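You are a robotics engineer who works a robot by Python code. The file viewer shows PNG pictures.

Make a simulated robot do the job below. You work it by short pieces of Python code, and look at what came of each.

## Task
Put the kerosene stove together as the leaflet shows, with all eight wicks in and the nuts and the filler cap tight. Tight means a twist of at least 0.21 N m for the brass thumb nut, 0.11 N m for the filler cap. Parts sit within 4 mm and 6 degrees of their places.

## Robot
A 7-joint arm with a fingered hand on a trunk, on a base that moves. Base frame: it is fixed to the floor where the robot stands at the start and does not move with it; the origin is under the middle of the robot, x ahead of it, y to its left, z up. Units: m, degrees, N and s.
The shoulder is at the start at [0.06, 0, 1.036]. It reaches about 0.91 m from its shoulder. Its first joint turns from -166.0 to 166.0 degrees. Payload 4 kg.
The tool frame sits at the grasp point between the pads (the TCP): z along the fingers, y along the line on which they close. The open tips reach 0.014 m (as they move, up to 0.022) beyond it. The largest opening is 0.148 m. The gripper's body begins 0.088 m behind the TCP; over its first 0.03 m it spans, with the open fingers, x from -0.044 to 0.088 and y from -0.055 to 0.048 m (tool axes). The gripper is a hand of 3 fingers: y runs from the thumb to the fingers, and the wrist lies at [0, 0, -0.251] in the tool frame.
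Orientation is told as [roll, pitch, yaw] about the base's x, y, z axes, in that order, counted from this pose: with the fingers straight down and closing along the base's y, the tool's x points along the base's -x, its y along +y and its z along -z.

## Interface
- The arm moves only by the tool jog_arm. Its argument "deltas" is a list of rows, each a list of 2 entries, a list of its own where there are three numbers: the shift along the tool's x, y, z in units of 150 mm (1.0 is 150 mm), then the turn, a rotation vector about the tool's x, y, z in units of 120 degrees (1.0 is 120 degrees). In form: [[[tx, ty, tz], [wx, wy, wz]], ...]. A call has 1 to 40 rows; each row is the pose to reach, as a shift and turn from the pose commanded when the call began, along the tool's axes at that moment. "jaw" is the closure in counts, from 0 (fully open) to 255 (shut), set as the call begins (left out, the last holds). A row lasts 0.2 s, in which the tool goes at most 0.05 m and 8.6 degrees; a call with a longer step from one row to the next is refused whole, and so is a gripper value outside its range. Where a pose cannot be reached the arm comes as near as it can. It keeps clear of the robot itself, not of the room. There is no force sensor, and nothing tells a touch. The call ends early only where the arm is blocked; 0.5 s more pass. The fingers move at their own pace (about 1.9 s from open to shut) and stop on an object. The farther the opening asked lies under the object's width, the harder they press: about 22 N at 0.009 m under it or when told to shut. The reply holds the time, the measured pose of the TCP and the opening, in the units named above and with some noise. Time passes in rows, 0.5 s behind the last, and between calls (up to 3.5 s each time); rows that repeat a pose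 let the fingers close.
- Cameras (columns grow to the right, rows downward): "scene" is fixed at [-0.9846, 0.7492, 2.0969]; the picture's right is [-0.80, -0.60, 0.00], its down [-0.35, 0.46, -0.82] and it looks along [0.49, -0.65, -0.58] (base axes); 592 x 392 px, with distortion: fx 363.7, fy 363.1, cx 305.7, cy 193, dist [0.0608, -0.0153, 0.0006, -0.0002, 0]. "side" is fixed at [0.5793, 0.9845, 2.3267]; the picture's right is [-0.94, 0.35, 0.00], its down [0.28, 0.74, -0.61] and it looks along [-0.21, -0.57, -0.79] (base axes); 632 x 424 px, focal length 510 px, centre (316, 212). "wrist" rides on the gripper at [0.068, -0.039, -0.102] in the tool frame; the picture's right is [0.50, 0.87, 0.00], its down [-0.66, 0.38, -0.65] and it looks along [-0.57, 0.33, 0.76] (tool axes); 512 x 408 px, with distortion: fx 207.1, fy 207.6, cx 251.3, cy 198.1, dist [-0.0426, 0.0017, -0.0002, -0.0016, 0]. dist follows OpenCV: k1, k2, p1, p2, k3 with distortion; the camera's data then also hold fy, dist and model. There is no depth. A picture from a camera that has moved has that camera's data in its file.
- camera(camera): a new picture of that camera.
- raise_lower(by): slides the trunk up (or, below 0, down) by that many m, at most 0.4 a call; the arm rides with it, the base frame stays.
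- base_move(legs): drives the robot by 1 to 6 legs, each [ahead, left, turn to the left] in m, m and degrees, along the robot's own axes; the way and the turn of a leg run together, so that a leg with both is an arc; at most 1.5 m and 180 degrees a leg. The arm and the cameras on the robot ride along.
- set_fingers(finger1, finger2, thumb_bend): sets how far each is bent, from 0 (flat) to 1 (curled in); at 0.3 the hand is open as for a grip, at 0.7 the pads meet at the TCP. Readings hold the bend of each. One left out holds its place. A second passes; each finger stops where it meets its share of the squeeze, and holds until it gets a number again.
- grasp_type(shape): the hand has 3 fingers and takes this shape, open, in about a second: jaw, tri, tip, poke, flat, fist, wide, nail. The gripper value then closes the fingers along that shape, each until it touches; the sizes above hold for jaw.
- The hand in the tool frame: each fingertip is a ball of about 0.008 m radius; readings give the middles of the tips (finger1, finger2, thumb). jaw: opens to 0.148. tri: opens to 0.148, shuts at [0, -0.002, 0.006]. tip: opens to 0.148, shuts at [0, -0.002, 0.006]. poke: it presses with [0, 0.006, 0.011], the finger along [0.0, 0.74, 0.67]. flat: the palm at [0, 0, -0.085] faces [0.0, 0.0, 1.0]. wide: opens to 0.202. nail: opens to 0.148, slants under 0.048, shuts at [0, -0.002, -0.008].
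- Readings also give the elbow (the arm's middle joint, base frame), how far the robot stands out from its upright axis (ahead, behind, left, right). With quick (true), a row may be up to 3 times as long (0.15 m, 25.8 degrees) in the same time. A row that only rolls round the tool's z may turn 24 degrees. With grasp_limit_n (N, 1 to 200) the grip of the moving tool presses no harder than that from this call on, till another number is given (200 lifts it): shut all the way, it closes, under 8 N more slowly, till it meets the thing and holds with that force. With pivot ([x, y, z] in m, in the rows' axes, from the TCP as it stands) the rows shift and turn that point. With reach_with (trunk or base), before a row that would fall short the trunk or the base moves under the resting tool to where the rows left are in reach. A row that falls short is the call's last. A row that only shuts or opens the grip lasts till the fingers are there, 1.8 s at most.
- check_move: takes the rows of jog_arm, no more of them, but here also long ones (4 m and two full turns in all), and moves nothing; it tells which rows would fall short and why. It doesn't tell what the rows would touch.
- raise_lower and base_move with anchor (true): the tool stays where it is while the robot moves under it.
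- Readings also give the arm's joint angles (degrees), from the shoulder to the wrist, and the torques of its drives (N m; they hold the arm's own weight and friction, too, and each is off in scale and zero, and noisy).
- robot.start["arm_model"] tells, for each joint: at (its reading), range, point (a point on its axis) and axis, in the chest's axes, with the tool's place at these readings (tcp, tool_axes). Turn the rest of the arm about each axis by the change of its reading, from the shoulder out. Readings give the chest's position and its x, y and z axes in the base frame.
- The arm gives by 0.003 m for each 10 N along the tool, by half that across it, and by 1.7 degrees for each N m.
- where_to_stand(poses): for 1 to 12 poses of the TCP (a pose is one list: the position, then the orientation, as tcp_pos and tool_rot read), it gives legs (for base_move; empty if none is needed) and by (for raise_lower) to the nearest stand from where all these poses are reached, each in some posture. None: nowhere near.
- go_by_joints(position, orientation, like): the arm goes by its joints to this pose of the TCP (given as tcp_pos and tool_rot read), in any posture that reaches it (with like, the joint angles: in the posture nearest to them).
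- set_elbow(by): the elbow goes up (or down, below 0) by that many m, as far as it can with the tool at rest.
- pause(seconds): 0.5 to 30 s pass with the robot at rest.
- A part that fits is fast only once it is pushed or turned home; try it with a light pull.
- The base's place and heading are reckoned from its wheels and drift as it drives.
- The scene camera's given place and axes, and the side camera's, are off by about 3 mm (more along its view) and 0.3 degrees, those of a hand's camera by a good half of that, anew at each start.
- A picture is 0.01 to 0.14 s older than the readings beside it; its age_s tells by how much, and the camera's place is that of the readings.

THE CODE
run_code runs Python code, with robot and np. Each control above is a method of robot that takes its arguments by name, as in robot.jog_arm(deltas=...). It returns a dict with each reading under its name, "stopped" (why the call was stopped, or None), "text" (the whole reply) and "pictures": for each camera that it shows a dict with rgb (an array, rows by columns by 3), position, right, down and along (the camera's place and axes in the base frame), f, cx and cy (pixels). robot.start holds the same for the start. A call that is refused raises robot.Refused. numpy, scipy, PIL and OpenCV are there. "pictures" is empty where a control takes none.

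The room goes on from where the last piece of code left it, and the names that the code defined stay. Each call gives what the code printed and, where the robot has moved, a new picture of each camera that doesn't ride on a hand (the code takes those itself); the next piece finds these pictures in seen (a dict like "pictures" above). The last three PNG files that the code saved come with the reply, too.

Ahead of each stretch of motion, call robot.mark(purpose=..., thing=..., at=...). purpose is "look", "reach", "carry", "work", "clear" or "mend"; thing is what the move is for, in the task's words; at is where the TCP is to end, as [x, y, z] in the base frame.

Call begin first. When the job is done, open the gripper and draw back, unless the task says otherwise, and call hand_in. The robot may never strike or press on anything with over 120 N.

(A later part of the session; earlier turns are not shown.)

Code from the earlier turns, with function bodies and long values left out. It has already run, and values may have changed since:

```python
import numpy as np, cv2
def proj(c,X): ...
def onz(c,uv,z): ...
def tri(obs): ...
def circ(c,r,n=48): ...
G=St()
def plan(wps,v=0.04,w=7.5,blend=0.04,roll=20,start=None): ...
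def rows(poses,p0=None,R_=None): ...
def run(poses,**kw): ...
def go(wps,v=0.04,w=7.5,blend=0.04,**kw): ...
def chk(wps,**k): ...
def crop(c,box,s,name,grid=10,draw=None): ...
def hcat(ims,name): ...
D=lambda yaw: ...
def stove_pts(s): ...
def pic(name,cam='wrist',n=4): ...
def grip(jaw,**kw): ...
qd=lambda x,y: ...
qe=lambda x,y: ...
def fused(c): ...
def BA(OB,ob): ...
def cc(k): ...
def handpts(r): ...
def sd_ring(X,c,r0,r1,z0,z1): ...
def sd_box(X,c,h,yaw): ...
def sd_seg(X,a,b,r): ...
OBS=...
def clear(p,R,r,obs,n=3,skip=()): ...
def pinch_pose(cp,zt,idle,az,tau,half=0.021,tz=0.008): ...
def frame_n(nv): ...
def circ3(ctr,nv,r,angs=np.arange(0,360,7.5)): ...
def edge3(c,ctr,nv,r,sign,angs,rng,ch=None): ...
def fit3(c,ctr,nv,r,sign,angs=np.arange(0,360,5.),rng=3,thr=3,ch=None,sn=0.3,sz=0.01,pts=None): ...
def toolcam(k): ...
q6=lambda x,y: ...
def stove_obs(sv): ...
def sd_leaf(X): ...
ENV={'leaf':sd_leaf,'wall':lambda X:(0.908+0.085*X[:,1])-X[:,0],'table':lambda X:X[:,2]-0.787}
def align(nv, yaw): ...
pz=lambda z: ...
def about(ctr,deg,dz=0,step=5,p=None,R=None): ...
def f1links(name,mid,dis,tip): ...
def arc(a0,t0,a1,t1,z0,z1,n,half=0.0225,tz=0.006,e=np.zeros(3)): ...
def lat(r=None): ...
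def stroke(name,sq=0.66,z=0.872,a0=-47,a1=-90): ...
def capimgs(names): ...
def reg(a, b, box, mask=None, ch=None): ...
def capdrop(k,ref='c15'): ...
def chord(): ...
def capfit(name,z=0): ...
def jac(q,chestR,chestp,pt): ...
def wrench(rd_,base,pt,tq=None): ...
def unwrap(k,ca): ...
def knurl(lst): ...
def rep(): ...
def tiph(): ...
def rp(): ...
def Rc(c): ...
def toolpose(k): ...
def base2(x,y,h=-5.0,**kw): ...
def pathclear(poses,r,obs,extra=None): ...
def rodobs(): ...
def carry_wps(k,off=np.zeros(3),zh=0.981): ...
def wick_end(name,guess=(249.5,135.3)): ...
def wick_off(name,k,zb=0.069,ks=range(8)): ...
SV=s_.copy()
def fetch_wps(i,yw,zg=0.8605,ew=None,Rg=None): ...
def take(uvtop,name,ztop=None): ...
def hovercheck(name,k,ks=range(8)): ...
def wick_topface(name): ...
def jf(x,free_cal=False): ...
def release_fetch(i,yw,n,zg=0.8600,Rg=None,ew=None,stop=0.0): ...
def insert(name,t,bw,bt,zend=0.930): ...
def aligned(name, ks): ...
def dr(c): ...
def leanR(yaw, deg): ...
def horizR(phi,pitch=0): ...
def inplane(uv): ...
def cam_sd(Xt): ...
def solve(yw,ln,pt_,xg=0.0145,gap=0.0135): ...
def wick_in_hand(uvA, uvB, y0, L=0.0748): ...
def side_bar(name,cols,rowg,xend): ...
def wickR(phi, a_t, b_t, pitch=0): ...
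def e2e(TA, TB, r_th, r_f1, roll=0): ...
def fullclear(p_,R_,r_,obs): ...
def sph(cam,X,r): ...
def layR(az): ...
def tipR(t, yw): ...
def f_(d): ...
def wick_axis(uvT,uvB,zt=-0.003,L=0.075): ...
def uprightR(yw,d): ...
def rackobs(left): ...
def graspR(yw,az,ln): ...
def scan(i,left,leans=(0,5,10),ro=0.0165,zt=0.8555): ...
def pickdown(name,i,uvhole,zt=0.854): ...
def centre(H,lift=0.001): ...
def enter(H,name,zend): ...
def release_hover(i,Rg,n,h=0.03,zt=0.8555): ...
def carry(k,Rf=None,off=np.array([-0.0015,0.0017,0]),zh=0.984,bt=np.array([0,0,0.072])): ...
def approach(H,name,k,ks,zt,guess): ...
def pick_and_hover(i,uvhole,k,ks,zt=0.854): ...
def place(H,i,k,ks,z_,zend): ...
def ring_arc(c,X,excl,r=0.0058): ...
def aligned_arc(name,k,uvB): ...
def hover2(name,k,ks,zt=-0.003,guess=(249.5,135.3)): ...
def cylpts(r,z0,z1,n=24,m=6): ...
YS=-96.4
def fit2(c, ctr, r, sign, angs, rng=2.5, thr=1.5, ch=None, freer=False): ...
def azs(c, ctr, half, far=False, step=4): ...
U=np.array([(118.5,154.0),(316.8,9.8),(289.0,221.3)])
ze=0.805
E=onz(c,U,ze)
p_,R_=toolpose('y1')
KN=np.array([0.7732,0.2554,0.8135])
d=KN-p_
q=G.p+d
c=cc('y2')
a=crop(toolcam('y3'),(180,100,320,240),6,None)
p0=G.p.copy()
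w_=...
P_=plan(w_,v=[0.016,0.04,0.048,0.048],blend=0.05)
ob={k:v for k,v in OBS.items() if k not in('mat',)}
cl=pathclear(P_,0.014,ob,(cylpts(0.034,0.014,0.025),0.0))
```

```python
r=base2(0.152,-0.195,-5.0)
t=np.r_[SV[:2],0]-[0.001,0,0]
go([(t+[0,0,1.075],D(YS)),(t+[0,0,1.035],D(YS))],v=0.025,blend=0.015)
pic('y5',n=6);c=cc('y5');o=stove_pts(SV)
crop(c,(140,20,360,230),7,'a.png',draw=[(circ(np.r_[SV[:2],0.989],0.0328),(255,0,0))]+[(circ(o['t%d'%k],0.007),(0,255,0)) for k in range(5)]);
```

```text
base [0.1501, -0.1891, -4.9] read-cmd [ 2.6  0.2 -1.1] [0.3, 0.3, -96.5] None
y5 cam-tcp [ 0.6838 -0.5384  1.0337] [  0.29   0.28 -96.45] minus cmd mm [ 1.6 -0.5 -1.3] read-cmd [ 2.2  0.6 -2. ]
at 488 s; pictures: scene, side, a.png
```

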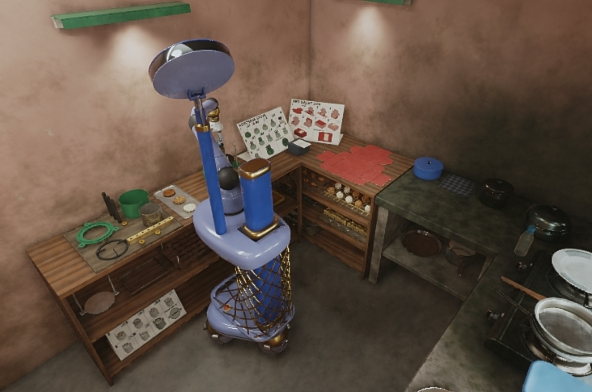

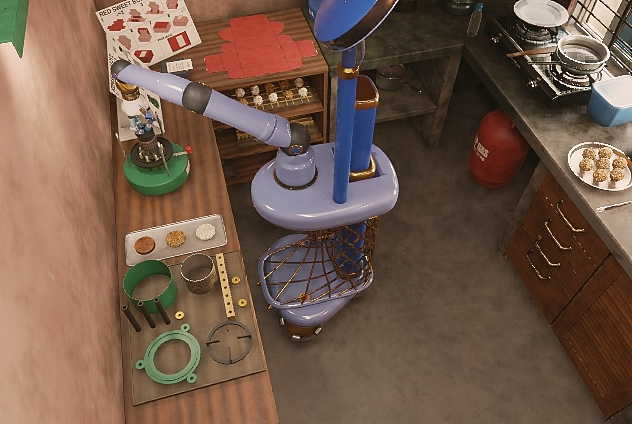

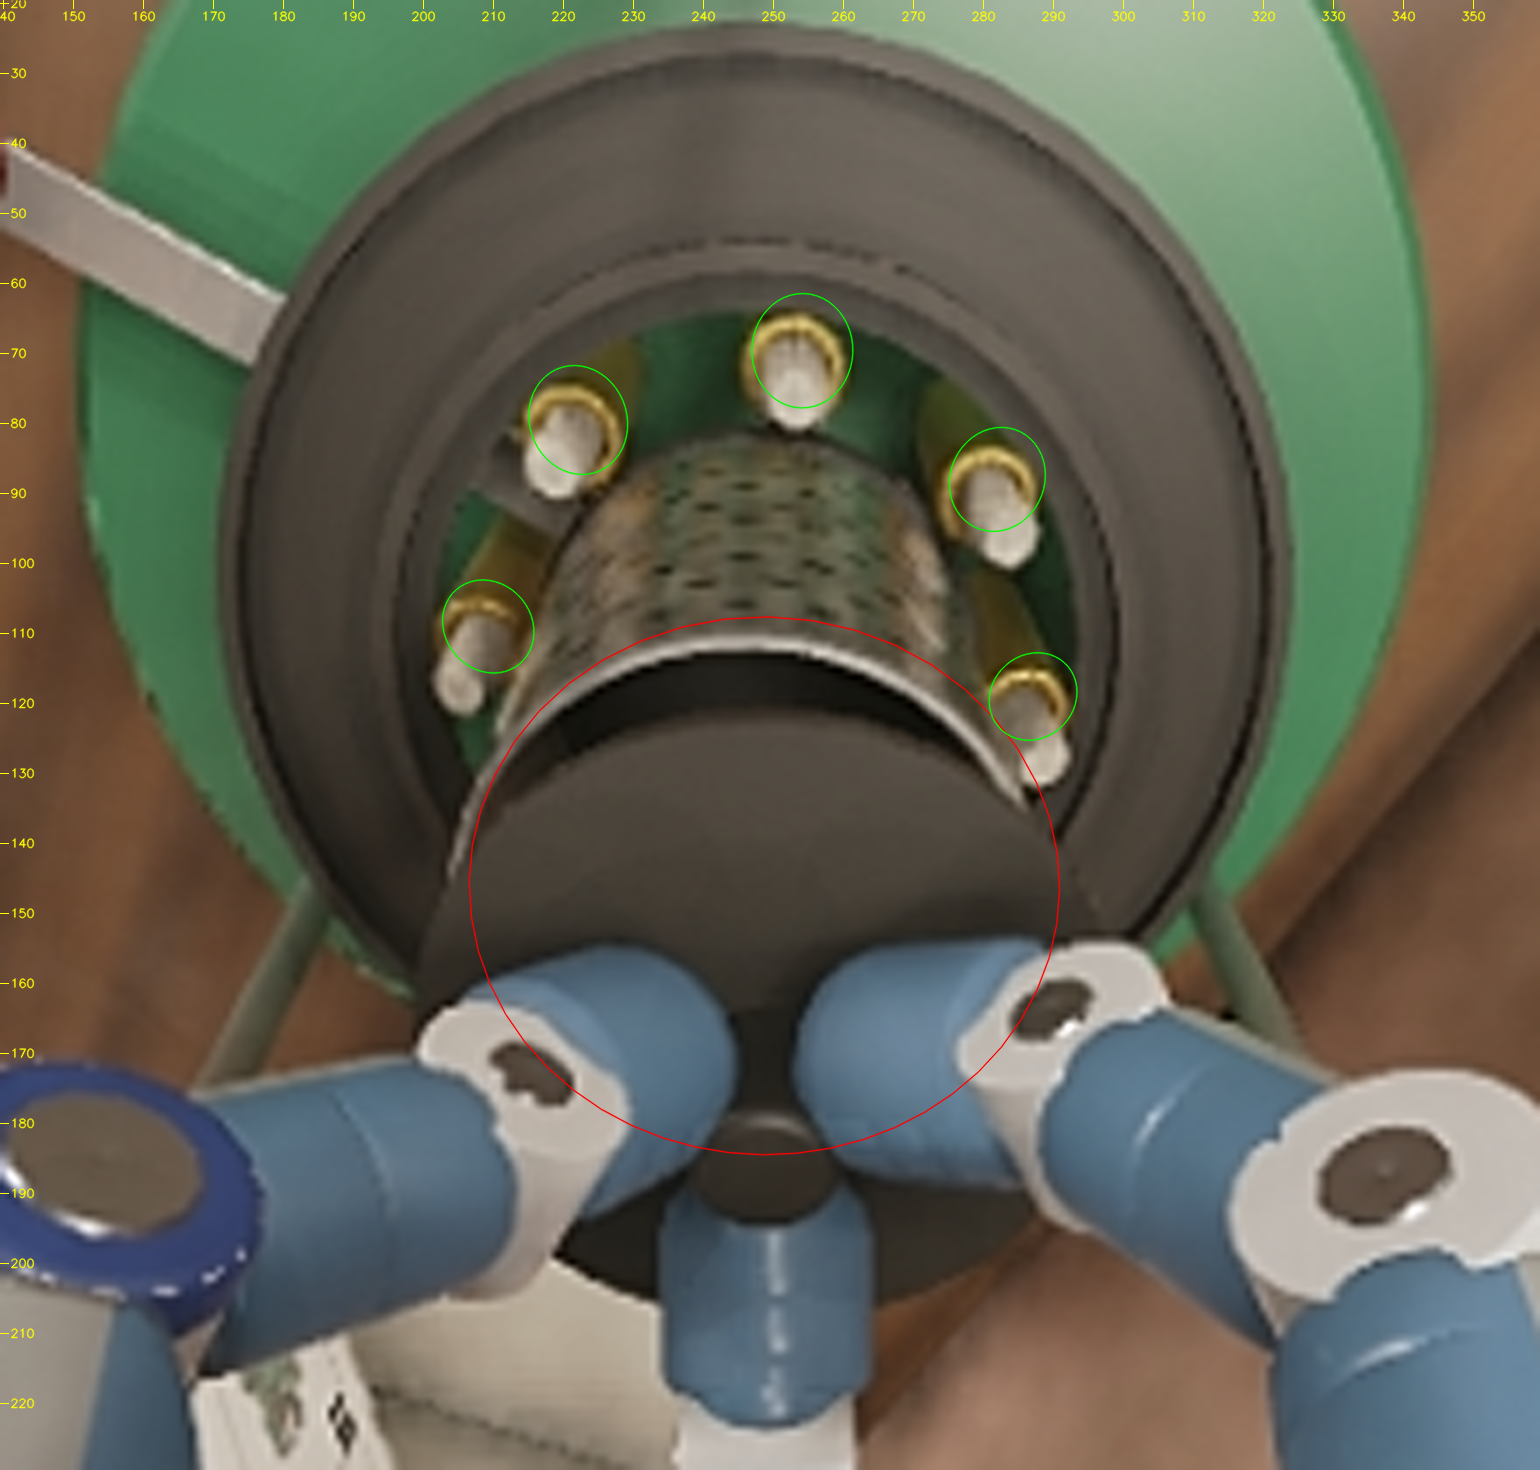

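```python
rim=fit2(c,np.r_[SV[:2]+[-0.001,-0.003],0.989],0.0328,'ridge',azs(c,np.r_[SV[:2],0.989],62,step=2),rng=4);print(rim[:4])
rim2=fit2(c,rim[0],0.0328,'ridge',azs(c,np.r_[SV[:2],0.989],62,step=2),rng=2,freer=True);print(rim2[:4])
for k in('y3','y4'):
    ct=toolcam(k);B=np.array([0,0,0.0158]);print(fit2(ct,B,0.034,0,azs(ct,B,65,step=3),rng=3,freer=True)[:4])
print(onz(toolcam('y5'),(248.8,186.6),0.0))
p_,R_=toolpose('y5');print(p_)
pl=fit2(c,np.r_[SV[:2]+[-0.001,-0.003],0.9115],0.082,0,azs(c,np.r_[SV[:2],0.9115],110,step=3),rng=3,ch=[1,-1,0],thr=1,freer=True);print(pl[:4])
c0=cc('x6');print(fit2(c0,np.r_[SV[:2],0.9115],0.082,0,azs(c0,np.r_[SV[:2],0.9115],110,step=3),rng=3,ch=[1,-1,0],thr=1,freer=True)[:4])
```

```text
(array([ 0.6824, -0.5409,  0.989 ]), np.float64(0.03280001785563094), 62, np.float64(0.07))
(array([ 0.6827, -0.5417,  0.989 ]), np.float64(0.03354109410751401), 62, np.float64(0.06))
(array([-0.0004, -0.0003,  0.0158]), np.float64(0.03405023140832316), 43, np.float64(0.1))
(array([ 0.0011, -0.0013,  0.0158]), np.float64(0.03297917723221257), 43, np.float64(0.06))
[-0.001  -0.0004  0.    ]
[ 0.6842 -0.5379  1.0333]
(array([ 0.6831, -0.5407,  0.9115]), np.float64(0.08143625915741641), 73, np.float64(0.1))
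(array([ 0.683 , -0.5363,  0.9115]), np.float64(0.0812836314496195), 74, np.float64(0.11))
at 488 s; pictures: none, as the robot has not moved
```

```python
SV[:2]=[0.6829,-0.5412]
dc=p_+R_@np.array([-0.0005,-0.0003,0.016]);d=np.r_[0.6825,-0.541,0]-dc*[1,1,0];print(d)
q=G.p+d
go([(q+[0,0,-0.006],G.R),(q+[0,0,1.0165-p_[2]],G.R)],v=[0.004,0.005],blend=0.002)
pic('y6',n=6);c=cc('y6');p_,R_=toolpose('y6')
def platec(c): return fit2(c,np.r_[SV[:2],0.9115],0.0813,0,azs(c,np.r_[SV[:2],0.9115],110,step=3),rng=3,ch=[1,-1,0],thr=1)
pl=platec(c);rim=fit2(c,np.r_[SV[:2],0.989],0.0328,'ridge',azs(c,np.r_[SV[:2],0.989],40,step=2),rng=2);dc=p_+R_@np.array([-0.0005,-0.0003,0.016])
print(pl[:4],rim[:4],dc,p_)
crop(c,(180,80,320,200),9,'a.png');
```

```text
[-0.0014 -0.0028  0.    ]
y6 cam-tcp [ 0.684  -0.5407  1.0188] [  0.22   0.28 -96.42] minus cmd mm [ 3.1 -0.   0.7] read-cmd [ 3.  -1.  -0.3]
(array([ 0.6835, -0.5398,  0.9115]), np.float64(0.08130004963654851), 74, np.float64(0.24)) (array([ 0.683 , -0.5408,  0.989 ]), np.float64(0.032800003992519665), 40, np.float64(0.06)) [ 0.6837 -0.5416  1.0024] [ 0.684  -0.5412  1.0184]
at 490 s; pictures: scene, side, a.png
```

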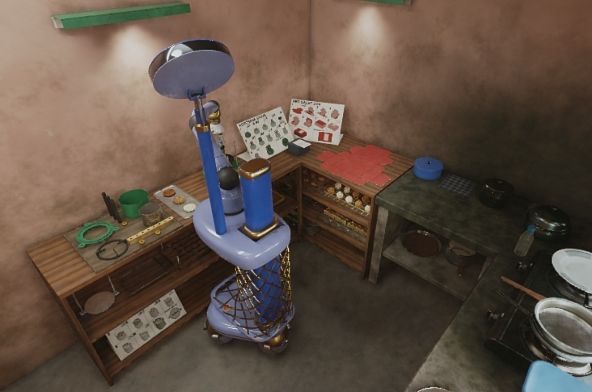

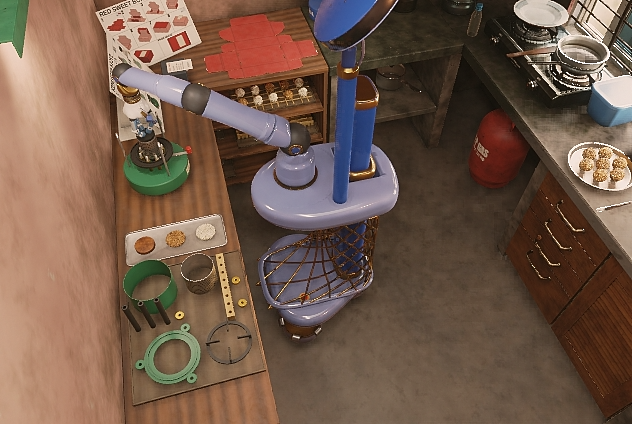

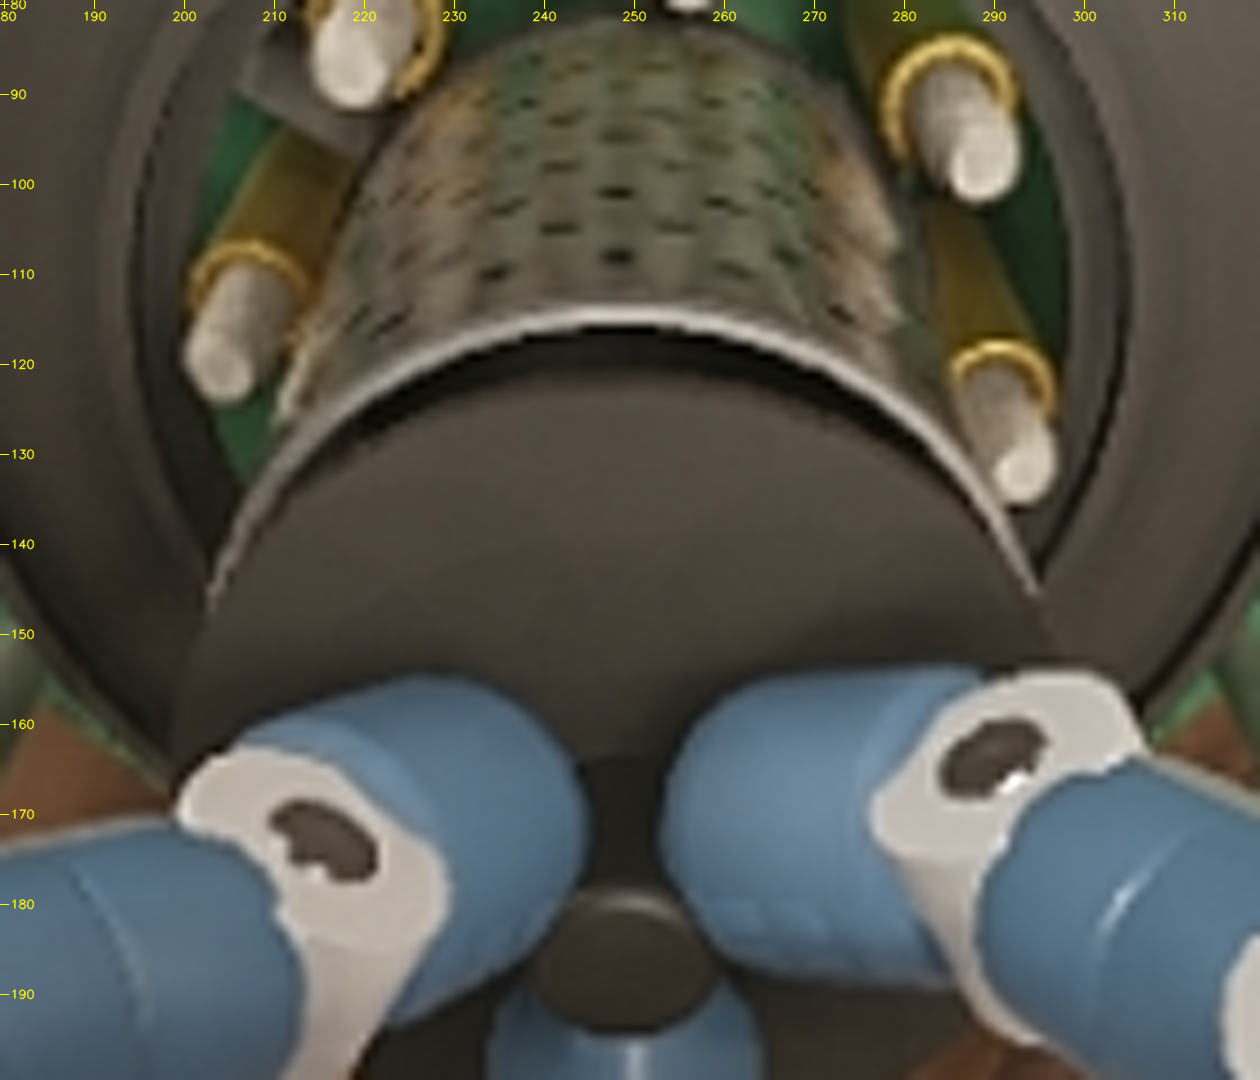

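```python
base_t=np.array(G.last['joint torques'])
go([(G.p+[-0.0005,0.0007,-0.0125],G.R)],v=0.004)
pic('y7',n=6);c=cc('y7');print(toolpose('y7')[0],wrench(G.last,base_t,G.p).round(1))
ct=toolcam('y7');B=np.array([0,0,0.0158])
crop(c,(180,80,320,200),9,'a.png');
```

```text
y7 cam-tcp [ 0.6816 -0.5403  1.009 ] [  0.37   0.23 -96.39] minus cmd mm [ 1.2 -0.3  3.3] read-cmd [ 1.7 -0.1  2.7]
[ 0.6818 -0.5402  1.0087] [-0.9 -0.  -4.8  0.  -0.   0. ]
at 491 s; pictures: scene, side, a.png
```

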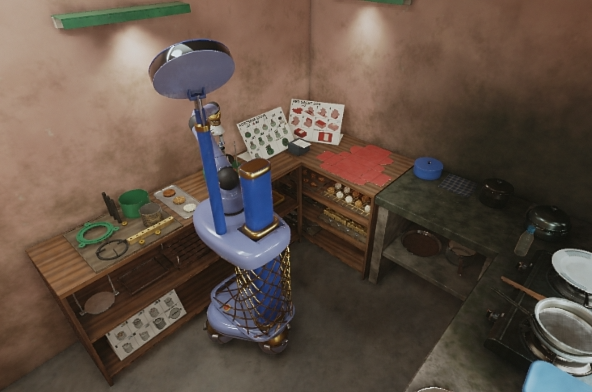

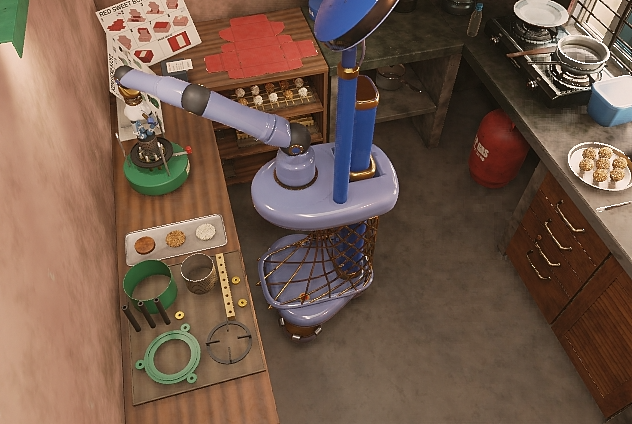

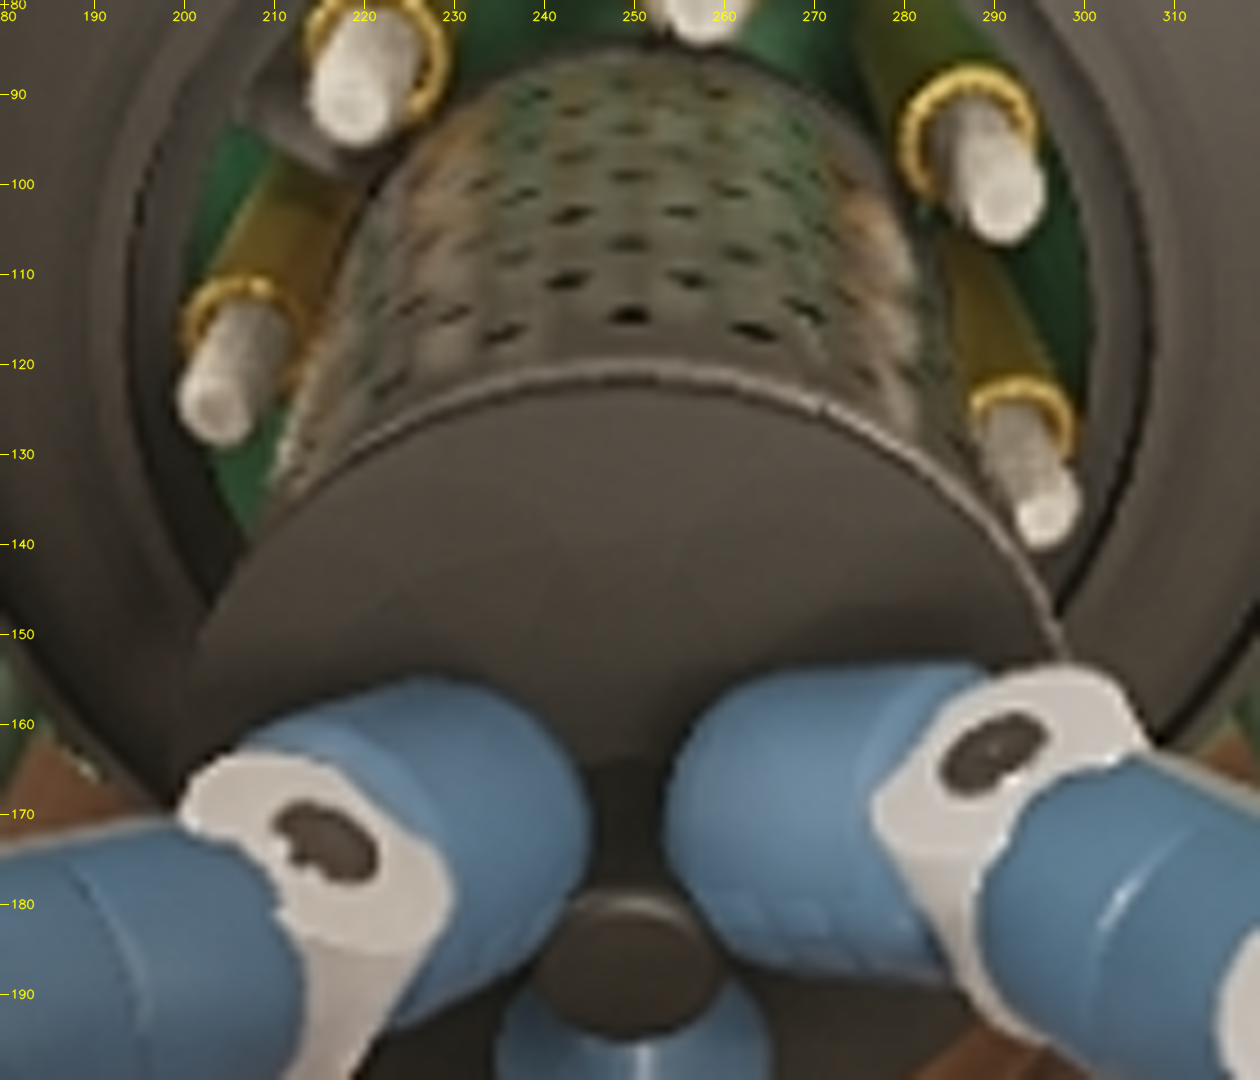

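```python
robot.mark(purpose='clear',thing='flame spreader',at=[0.68,-0.52,1.07])
P_=plan([(np.r_[G.p[:2],1.04],G.R),(np.array([0.68,-0.525,1.07]),D(-95))],v=[0.022,0.035],blend=0.015)
run([(G.p.copy(),G.R.copy())]+P_,jaw=180)
pic('y8',n=6);c=cc('y8')
r_=fit3(c,np.r_[SV[:2],0.9925],[0,0,1],0.034,0,rng=2.5,thr=1.5);print(r_)
crop(c,(170,60,330,210),8,'a.png',draw=[(circ(np.r_[SV[:2],0.9925],0.034),(255,0,0)),(circ(np.r_[SV[:2],1.008],0.0065),(255,0,0))]);
```

```text
y8 cam-tcp [ 0.6818 -0.5261  1.0681] [  0.21   0.4  -95.27] minus cmd mm [ 1.8 -1.1 -1.9] read-cmd [ 2.3 -0.9 -0.8]
(array([ 0.6804, -0.5345,  0.9971]), array([ 0.0405, -0.0171,  0.999 ]), 66, np.float64(0.31209276851346807))
at 494 s; pictures: scene, side, a.png
```

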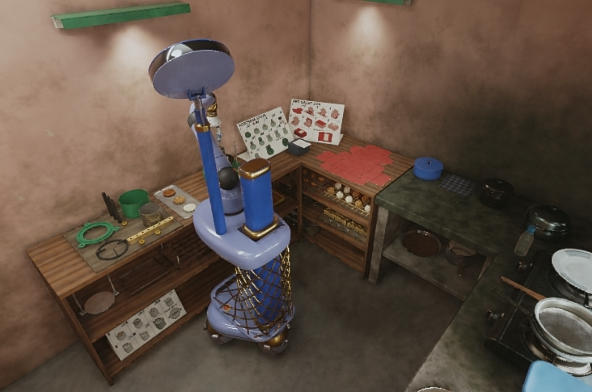

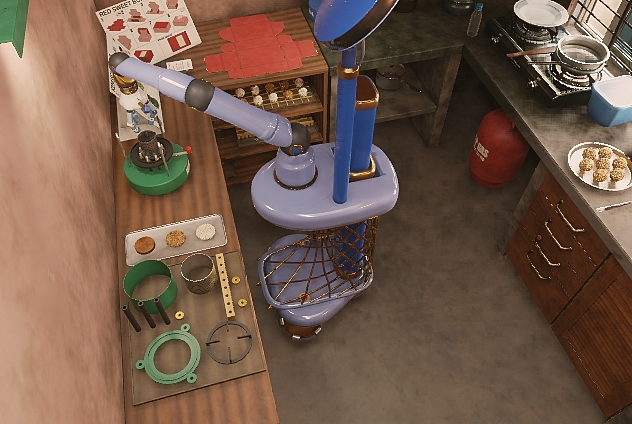

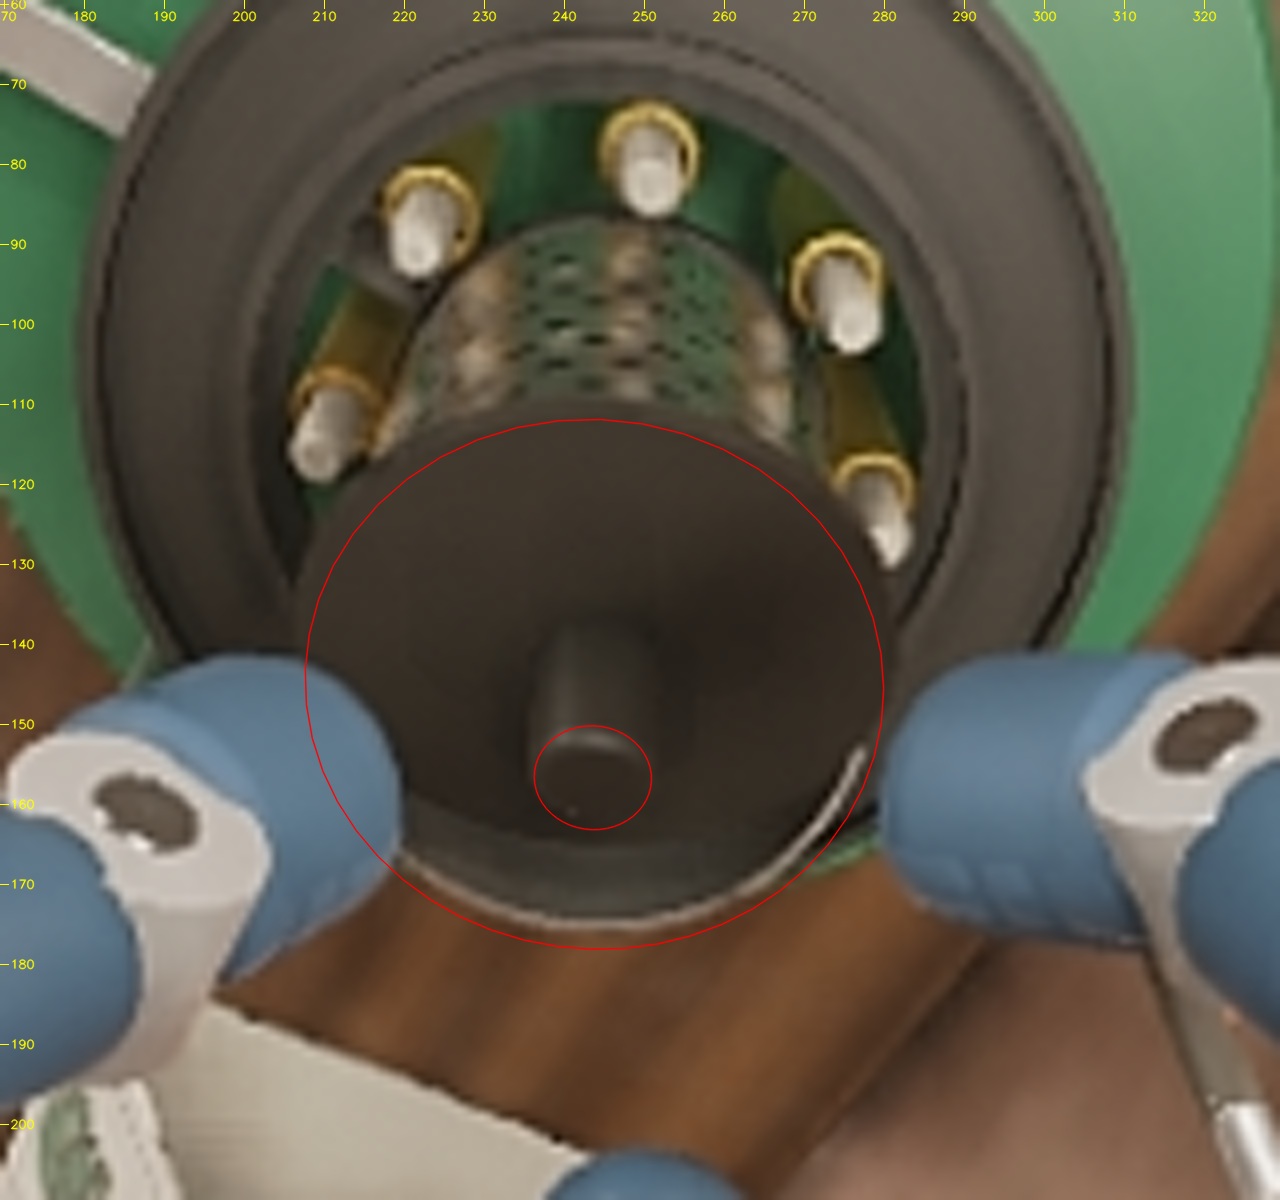

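```python
s=pic('sideY','side',n=10);sc=pic('sceneY','scene',n=10)
pic('y8',n=16);c=cc('y8')
cg=dict(c);x=c['rgb'].astype(float);cg['rgb']=np.clip((x-20)*3.2,0,255).astype(np.uint8)
a=crop(cg,(195,95,295,190),11,None,grid=5)
b=crop(s,(130,118,170,175),14,None,grid=5)
hcat([a,b],'a.png')
cg=dict(cc('w6b'));cg['rgb']=np.clip((cg['rgb'].astype(float)-10)*2.4,0,255).astype(np.uint8)
a=crop(cg,(380,190,460,250),11,None,grid=5)
cg=dict(cc('w5b'));cg['rgb']=np.clip((cg['rgb'].astype(float)-10)*2.4,0,255).astype(np.uint8)
hcat([a,crop(cg,(410,182,490,242),11,None,grid=5)],'b.png')
```

```text
y8 cam-tcp [ 0.6818 -0.5261  1.0681] [  0.21   0.4  -95.27] minus cmd mm [ 1.8 -1.1 -1.9] read-cmd [ 2.3 -0.9 -0.8]
at 494 s; pictures: a.png, b.png
```

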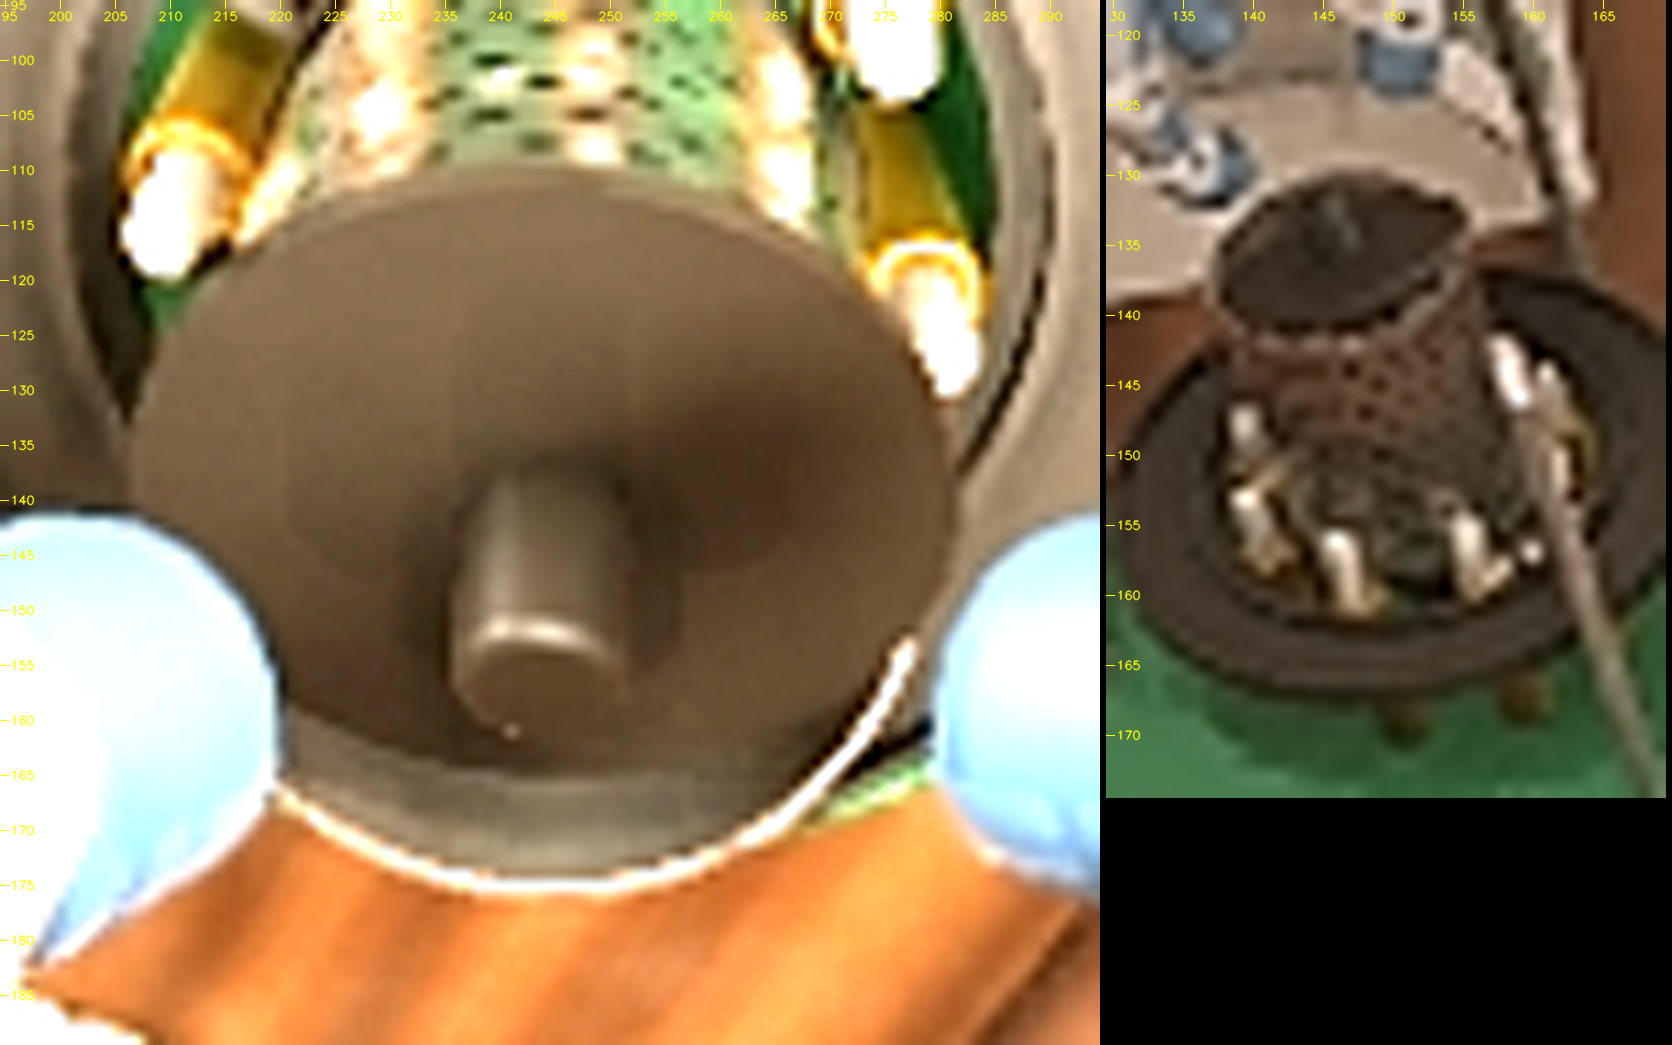

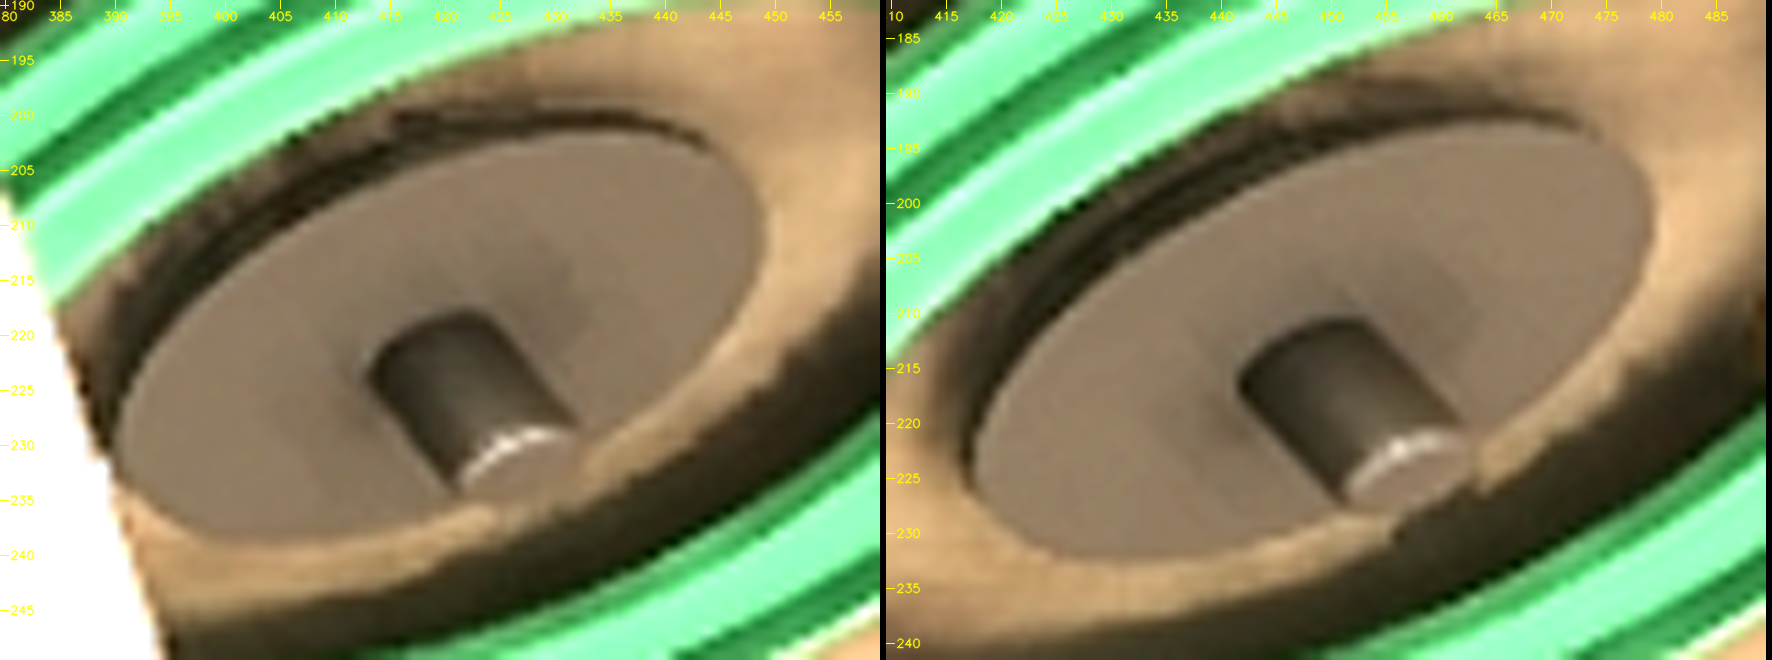

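```python
pts=[(243,111.7),(225,114.9),(213,122.8),(206.3,137),(262,114.7),(274,123),(281.2,140),(279,148),(270,159),(258,164),(246,165),(232,163),(222,159)]
c=cc('y8')
ctr,nv,n_,e_=fit3(c,np.array([0.681,-0.536,0.994]),[0.1,-0.2,1],0.034,0,pts=pts,thr=1.0,sn=3,sz=0.05);print(ctr,nv,np.degrees(np.arccos(nv[2])),np.degrees(np.arctan2(nv[1],nv[0])),n_,e_)
kt=ctr+nv*0.0155;print(kt,proj(c,kt[None]))
rim=fit2(c,np.r_[SV[:2],0.989],0.0328,'ridge',azs(c,np.r_[SV[:2],0.989],50,True,step=2),rng=3);print(rim[:4]);print(platec(c)[:4])
cg=dict(c);cg['rgb']=np.clip((c['rgb'].astype(float)-20)*3.2,0,255).astype(np.uint8)
A=np.arange(0,360,6.)
crop(cg,(195,95,295,190),11,'a.png',grid=5,draw=[(circ3(ctr,nv,0.034,A),(255,0,0)),(circ3(kt,nv,0.0065,A),(255,0,0)),(circ3(ctr,nv,0.0065,A),(255,0,0)),(circ(rim[0],0.0328),(0,0,255))]);
# two-view size of the disc as it lay on the mat
for k in('y1','y2'):
    c_=cc(k)
    for z in(0.795,0.798,0.801): print(k,fit2(c_,np.r_[0.773,0.255,z],0.034,0,azs(c_,np.r_[0.773,0.255,z],65),rng=3,thr=1,freer=True)[:4])
```

```text
[ 0.68   -0.534   0.9958] [ 0.1067 -0.3507  0.9304] 21.505853583616034 -73.07948667895394 71 0.32531984082302334
[ 0.6816 -0.5394  1.0102] [[243.0212 155.9686]]
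(array([ 0.6829, -0.5413,  0.989 ]), np.float64(0.032800008501639), 50, np.float64(0.13))
(array([ 0.6833, -0.5409,  0.9115]), np.float64(0.0813000145274405), 73, np.float64(0.11))
y1 (array([0.7743, 0.2543, 0.795 ]), np.float64(0.03420336525618645), 32, np.float64(0.08))
y1 (array([0.7733, 0.2553, 0.798 ]), np.float64(0.03365323539814221), 32, np.float64(0.08))
y1 (array([0.7722, 0.2563, 0.801 ]), np.float64(0.03300454914107751), 32, np.float64(0.08))
y2 (array([0.7749, 0.2539, 0.795 ]), np.float64(0.03586585845288618), 33, np.float64(0.15))
y2 (array([0.7732, 0.2551, 0.798 ]), np.float64(0.034957828420157475), 33, np.float64(0.15))
y2 (array([0.7716, 0.2562, 0.801 ]), np.float64(0.03415935269137926), 33, np.float64(0.14))
at 494 s; pictures: a.png
```

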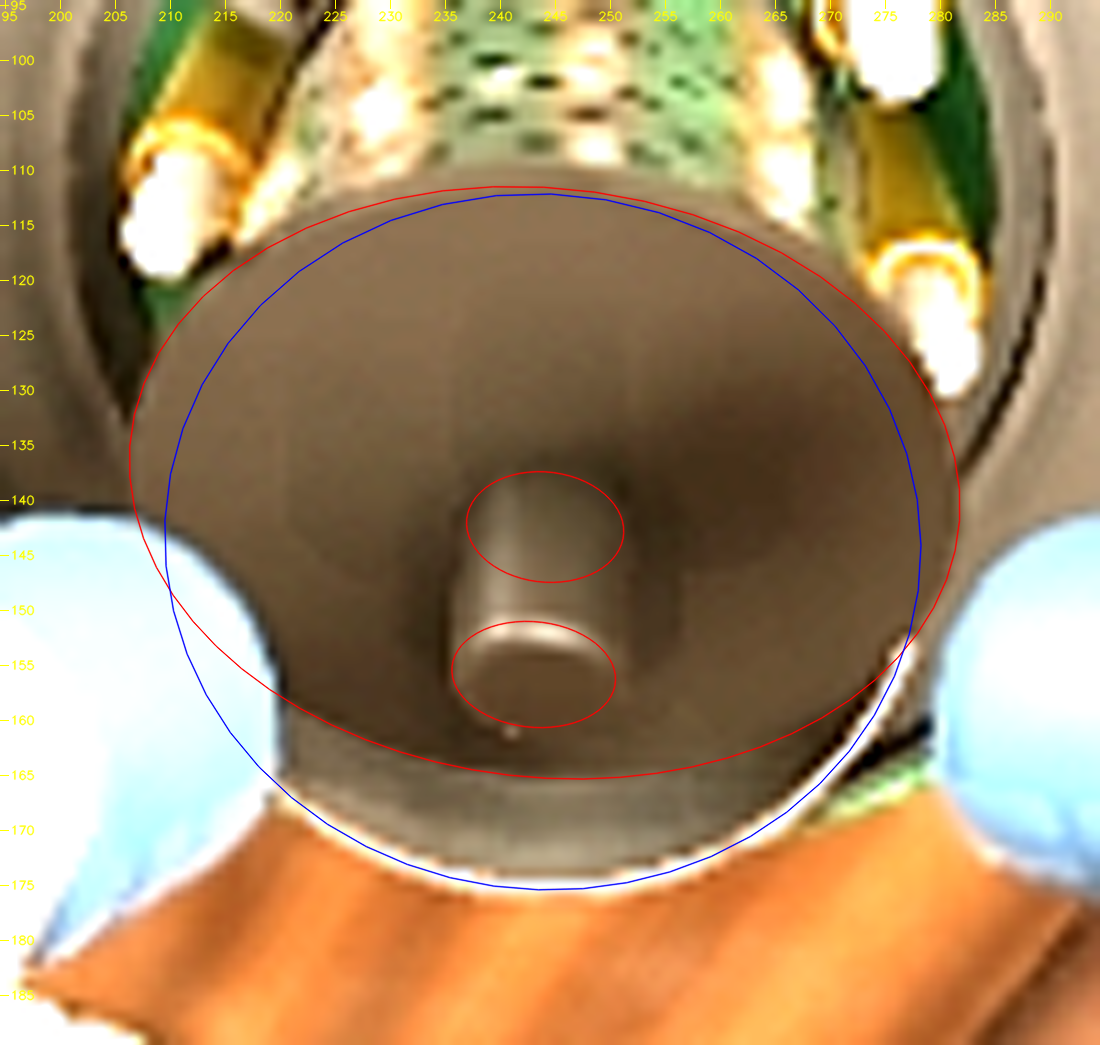

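```python
SPn=nv.copy();SPk=kt.copy()
p_,R_=toolpose('y8');e_=p_-G.p;print(e_)
for ln in(21.5,18,15):
    Rg=graspR(-96,-73,ln);print(-Rg[:,2],SPn)
    g=SPk+SPn*0.001-e_
    w_=[(g+SPn*0.03,Rg),(g,Rg)]
    print(ln,chk(w_,v=0.015))
print(G.last['chest position'],G.last['joint angles'])
```

```text
[ 0.0021 -0.001  -0.0014]
[ 0.1072 -0.3505  0.9304] [ 0.1067 -0.3507  0.9304]
21.5 would fall short: row 4, 5, 6 (row 4: the arm is stretched; short by 0.014 m and 4.0 degrees; no clear posture reaches the last pose from here; it does with the base 0.1 m ahead and 0.0 to the left; it does with the tool turned by [-2.0, -14.0, -5.0] degrees about the base axes; with reach_with the robot looks for a place from which the rows are in reach)
fingertips at the last pose, as now bent (base frame): [[0.699, -0.515, 1.013], [0.693, -0.563, 0.995], [0.652, -0.535, 1.01]]
[ 0.0903 -0.2955  0.9511] [ 0.1067 -0.3507  0.9304]
18 every row is in reach
fingertips at the last pose, as now bent (base frame): [[0.699, -0.515, 1.011], [0.693, -0.564, 0.997], [0.652, -0.535, 1.009]]
[ 0.0757 -0.2475  0.9659] [ 0.1067 -0.3507  0.9304]
15 every row is in reach
fingertips at the last pose, as now bent (base frame): [[0.699, -0.515, 1.01], [0.694, -0.564, 0.998], [0.652, -0.535, 1.009]]
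[0.1515, -0.1905, 1.1303] [6.2, 50.3, -51.2, 61.2, 37.6, 83.5, -49.4]
at 494 s; pictures: scene, side
```

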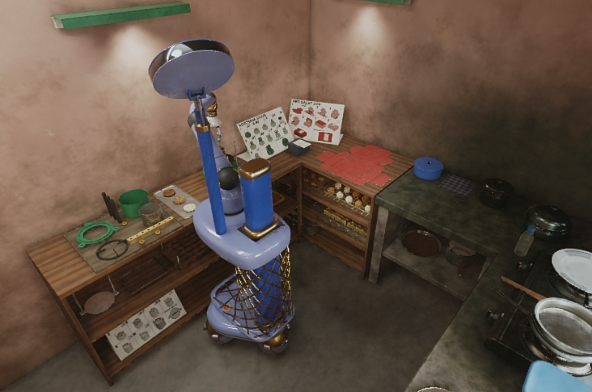

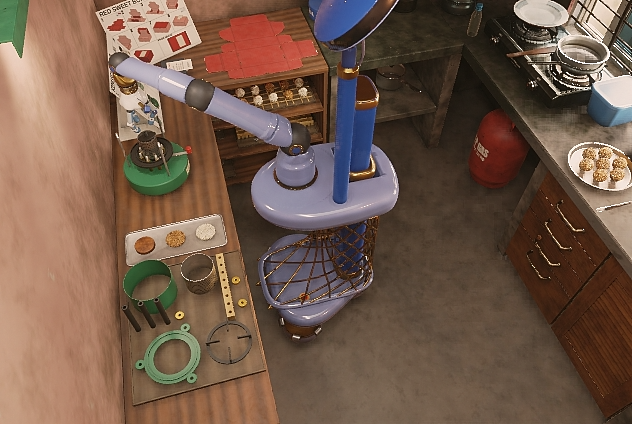

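```python
robot.mark(purpose='mend',thing='flame spreader',at=list(SPk))
r=base2(0.149,-0.235,-5.0)
Rg=graspR(-96,-73,21);g=SPk-e_
w_=[(g+SPn*0.04,Rg),(g+SPn*0.024,Rg)]
P_=plan(w_,v=0.015,w=6,blend=0.01)
obm={**rodobs(),'leaf':ENV['leaf']}
print(pathclear(P_,0.03,obm),robot.check_move(deltas=rows(plan(w_+[(g,Rg)],v=0.015,w=6)))['text'])
run(P_,jaw=208)
pic('y9',n=10);c=cc('y9')
ctr,nv,n_,e2=fit3(c,ctr,SPn,0.034,0,thr=1.0,sn=0.05,sz=0.003,angs=azs(c,ctr,70),rng=4);print(ctr,nv,n_,e2)
cg=dict(c);cg['rgb']=np.clip((c['rgb'].astype(float)-15)*2.5,0,255).astype(np.uint8)
crop(cg,(185,90,315,215),9,'a.png',grid=5,draw=[(circ3(ctr,nv,0.034,A),(255,0,0)),(circ3(ctr+nv*0.0155,nv,0.0065,A),(255,0,0)),(circ3(ctr,nv,0.0065,A),(255,0,0)),(circ(rim[0],0.0328),(0,0,255))]);
```

```text
base [0.1482, -0.2339, -5.0] read-cmd [ 1.5 -1.8 -1.5] [0.3, 0.3, -95.3] None
(56.8, 'rodR', 'th-d', array([ 0.678, -0.57 ,  1.069])) every row is in reach
fingertips at the last pose, as now bent (base frame): [[0.699, -0.515, 1.012], [0.693, -0.563, 0.995], [0.652, -0.535, 1.01]]
y9 cam-tcp [ 0.683  -0.5467  1.033 ] [ -8.39  19.44 -97.67] minus cmd mm [ 0.9  0.2 -0.9] read-cmd [ 3.1 -0.9 -1.7]
[ 0.6769 -0.5285  0.992 ] [ 0.4229 -0.2962  0.8564] 35 0.31621064701363794
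at 497 s; pictures: scene, side, a.png
```

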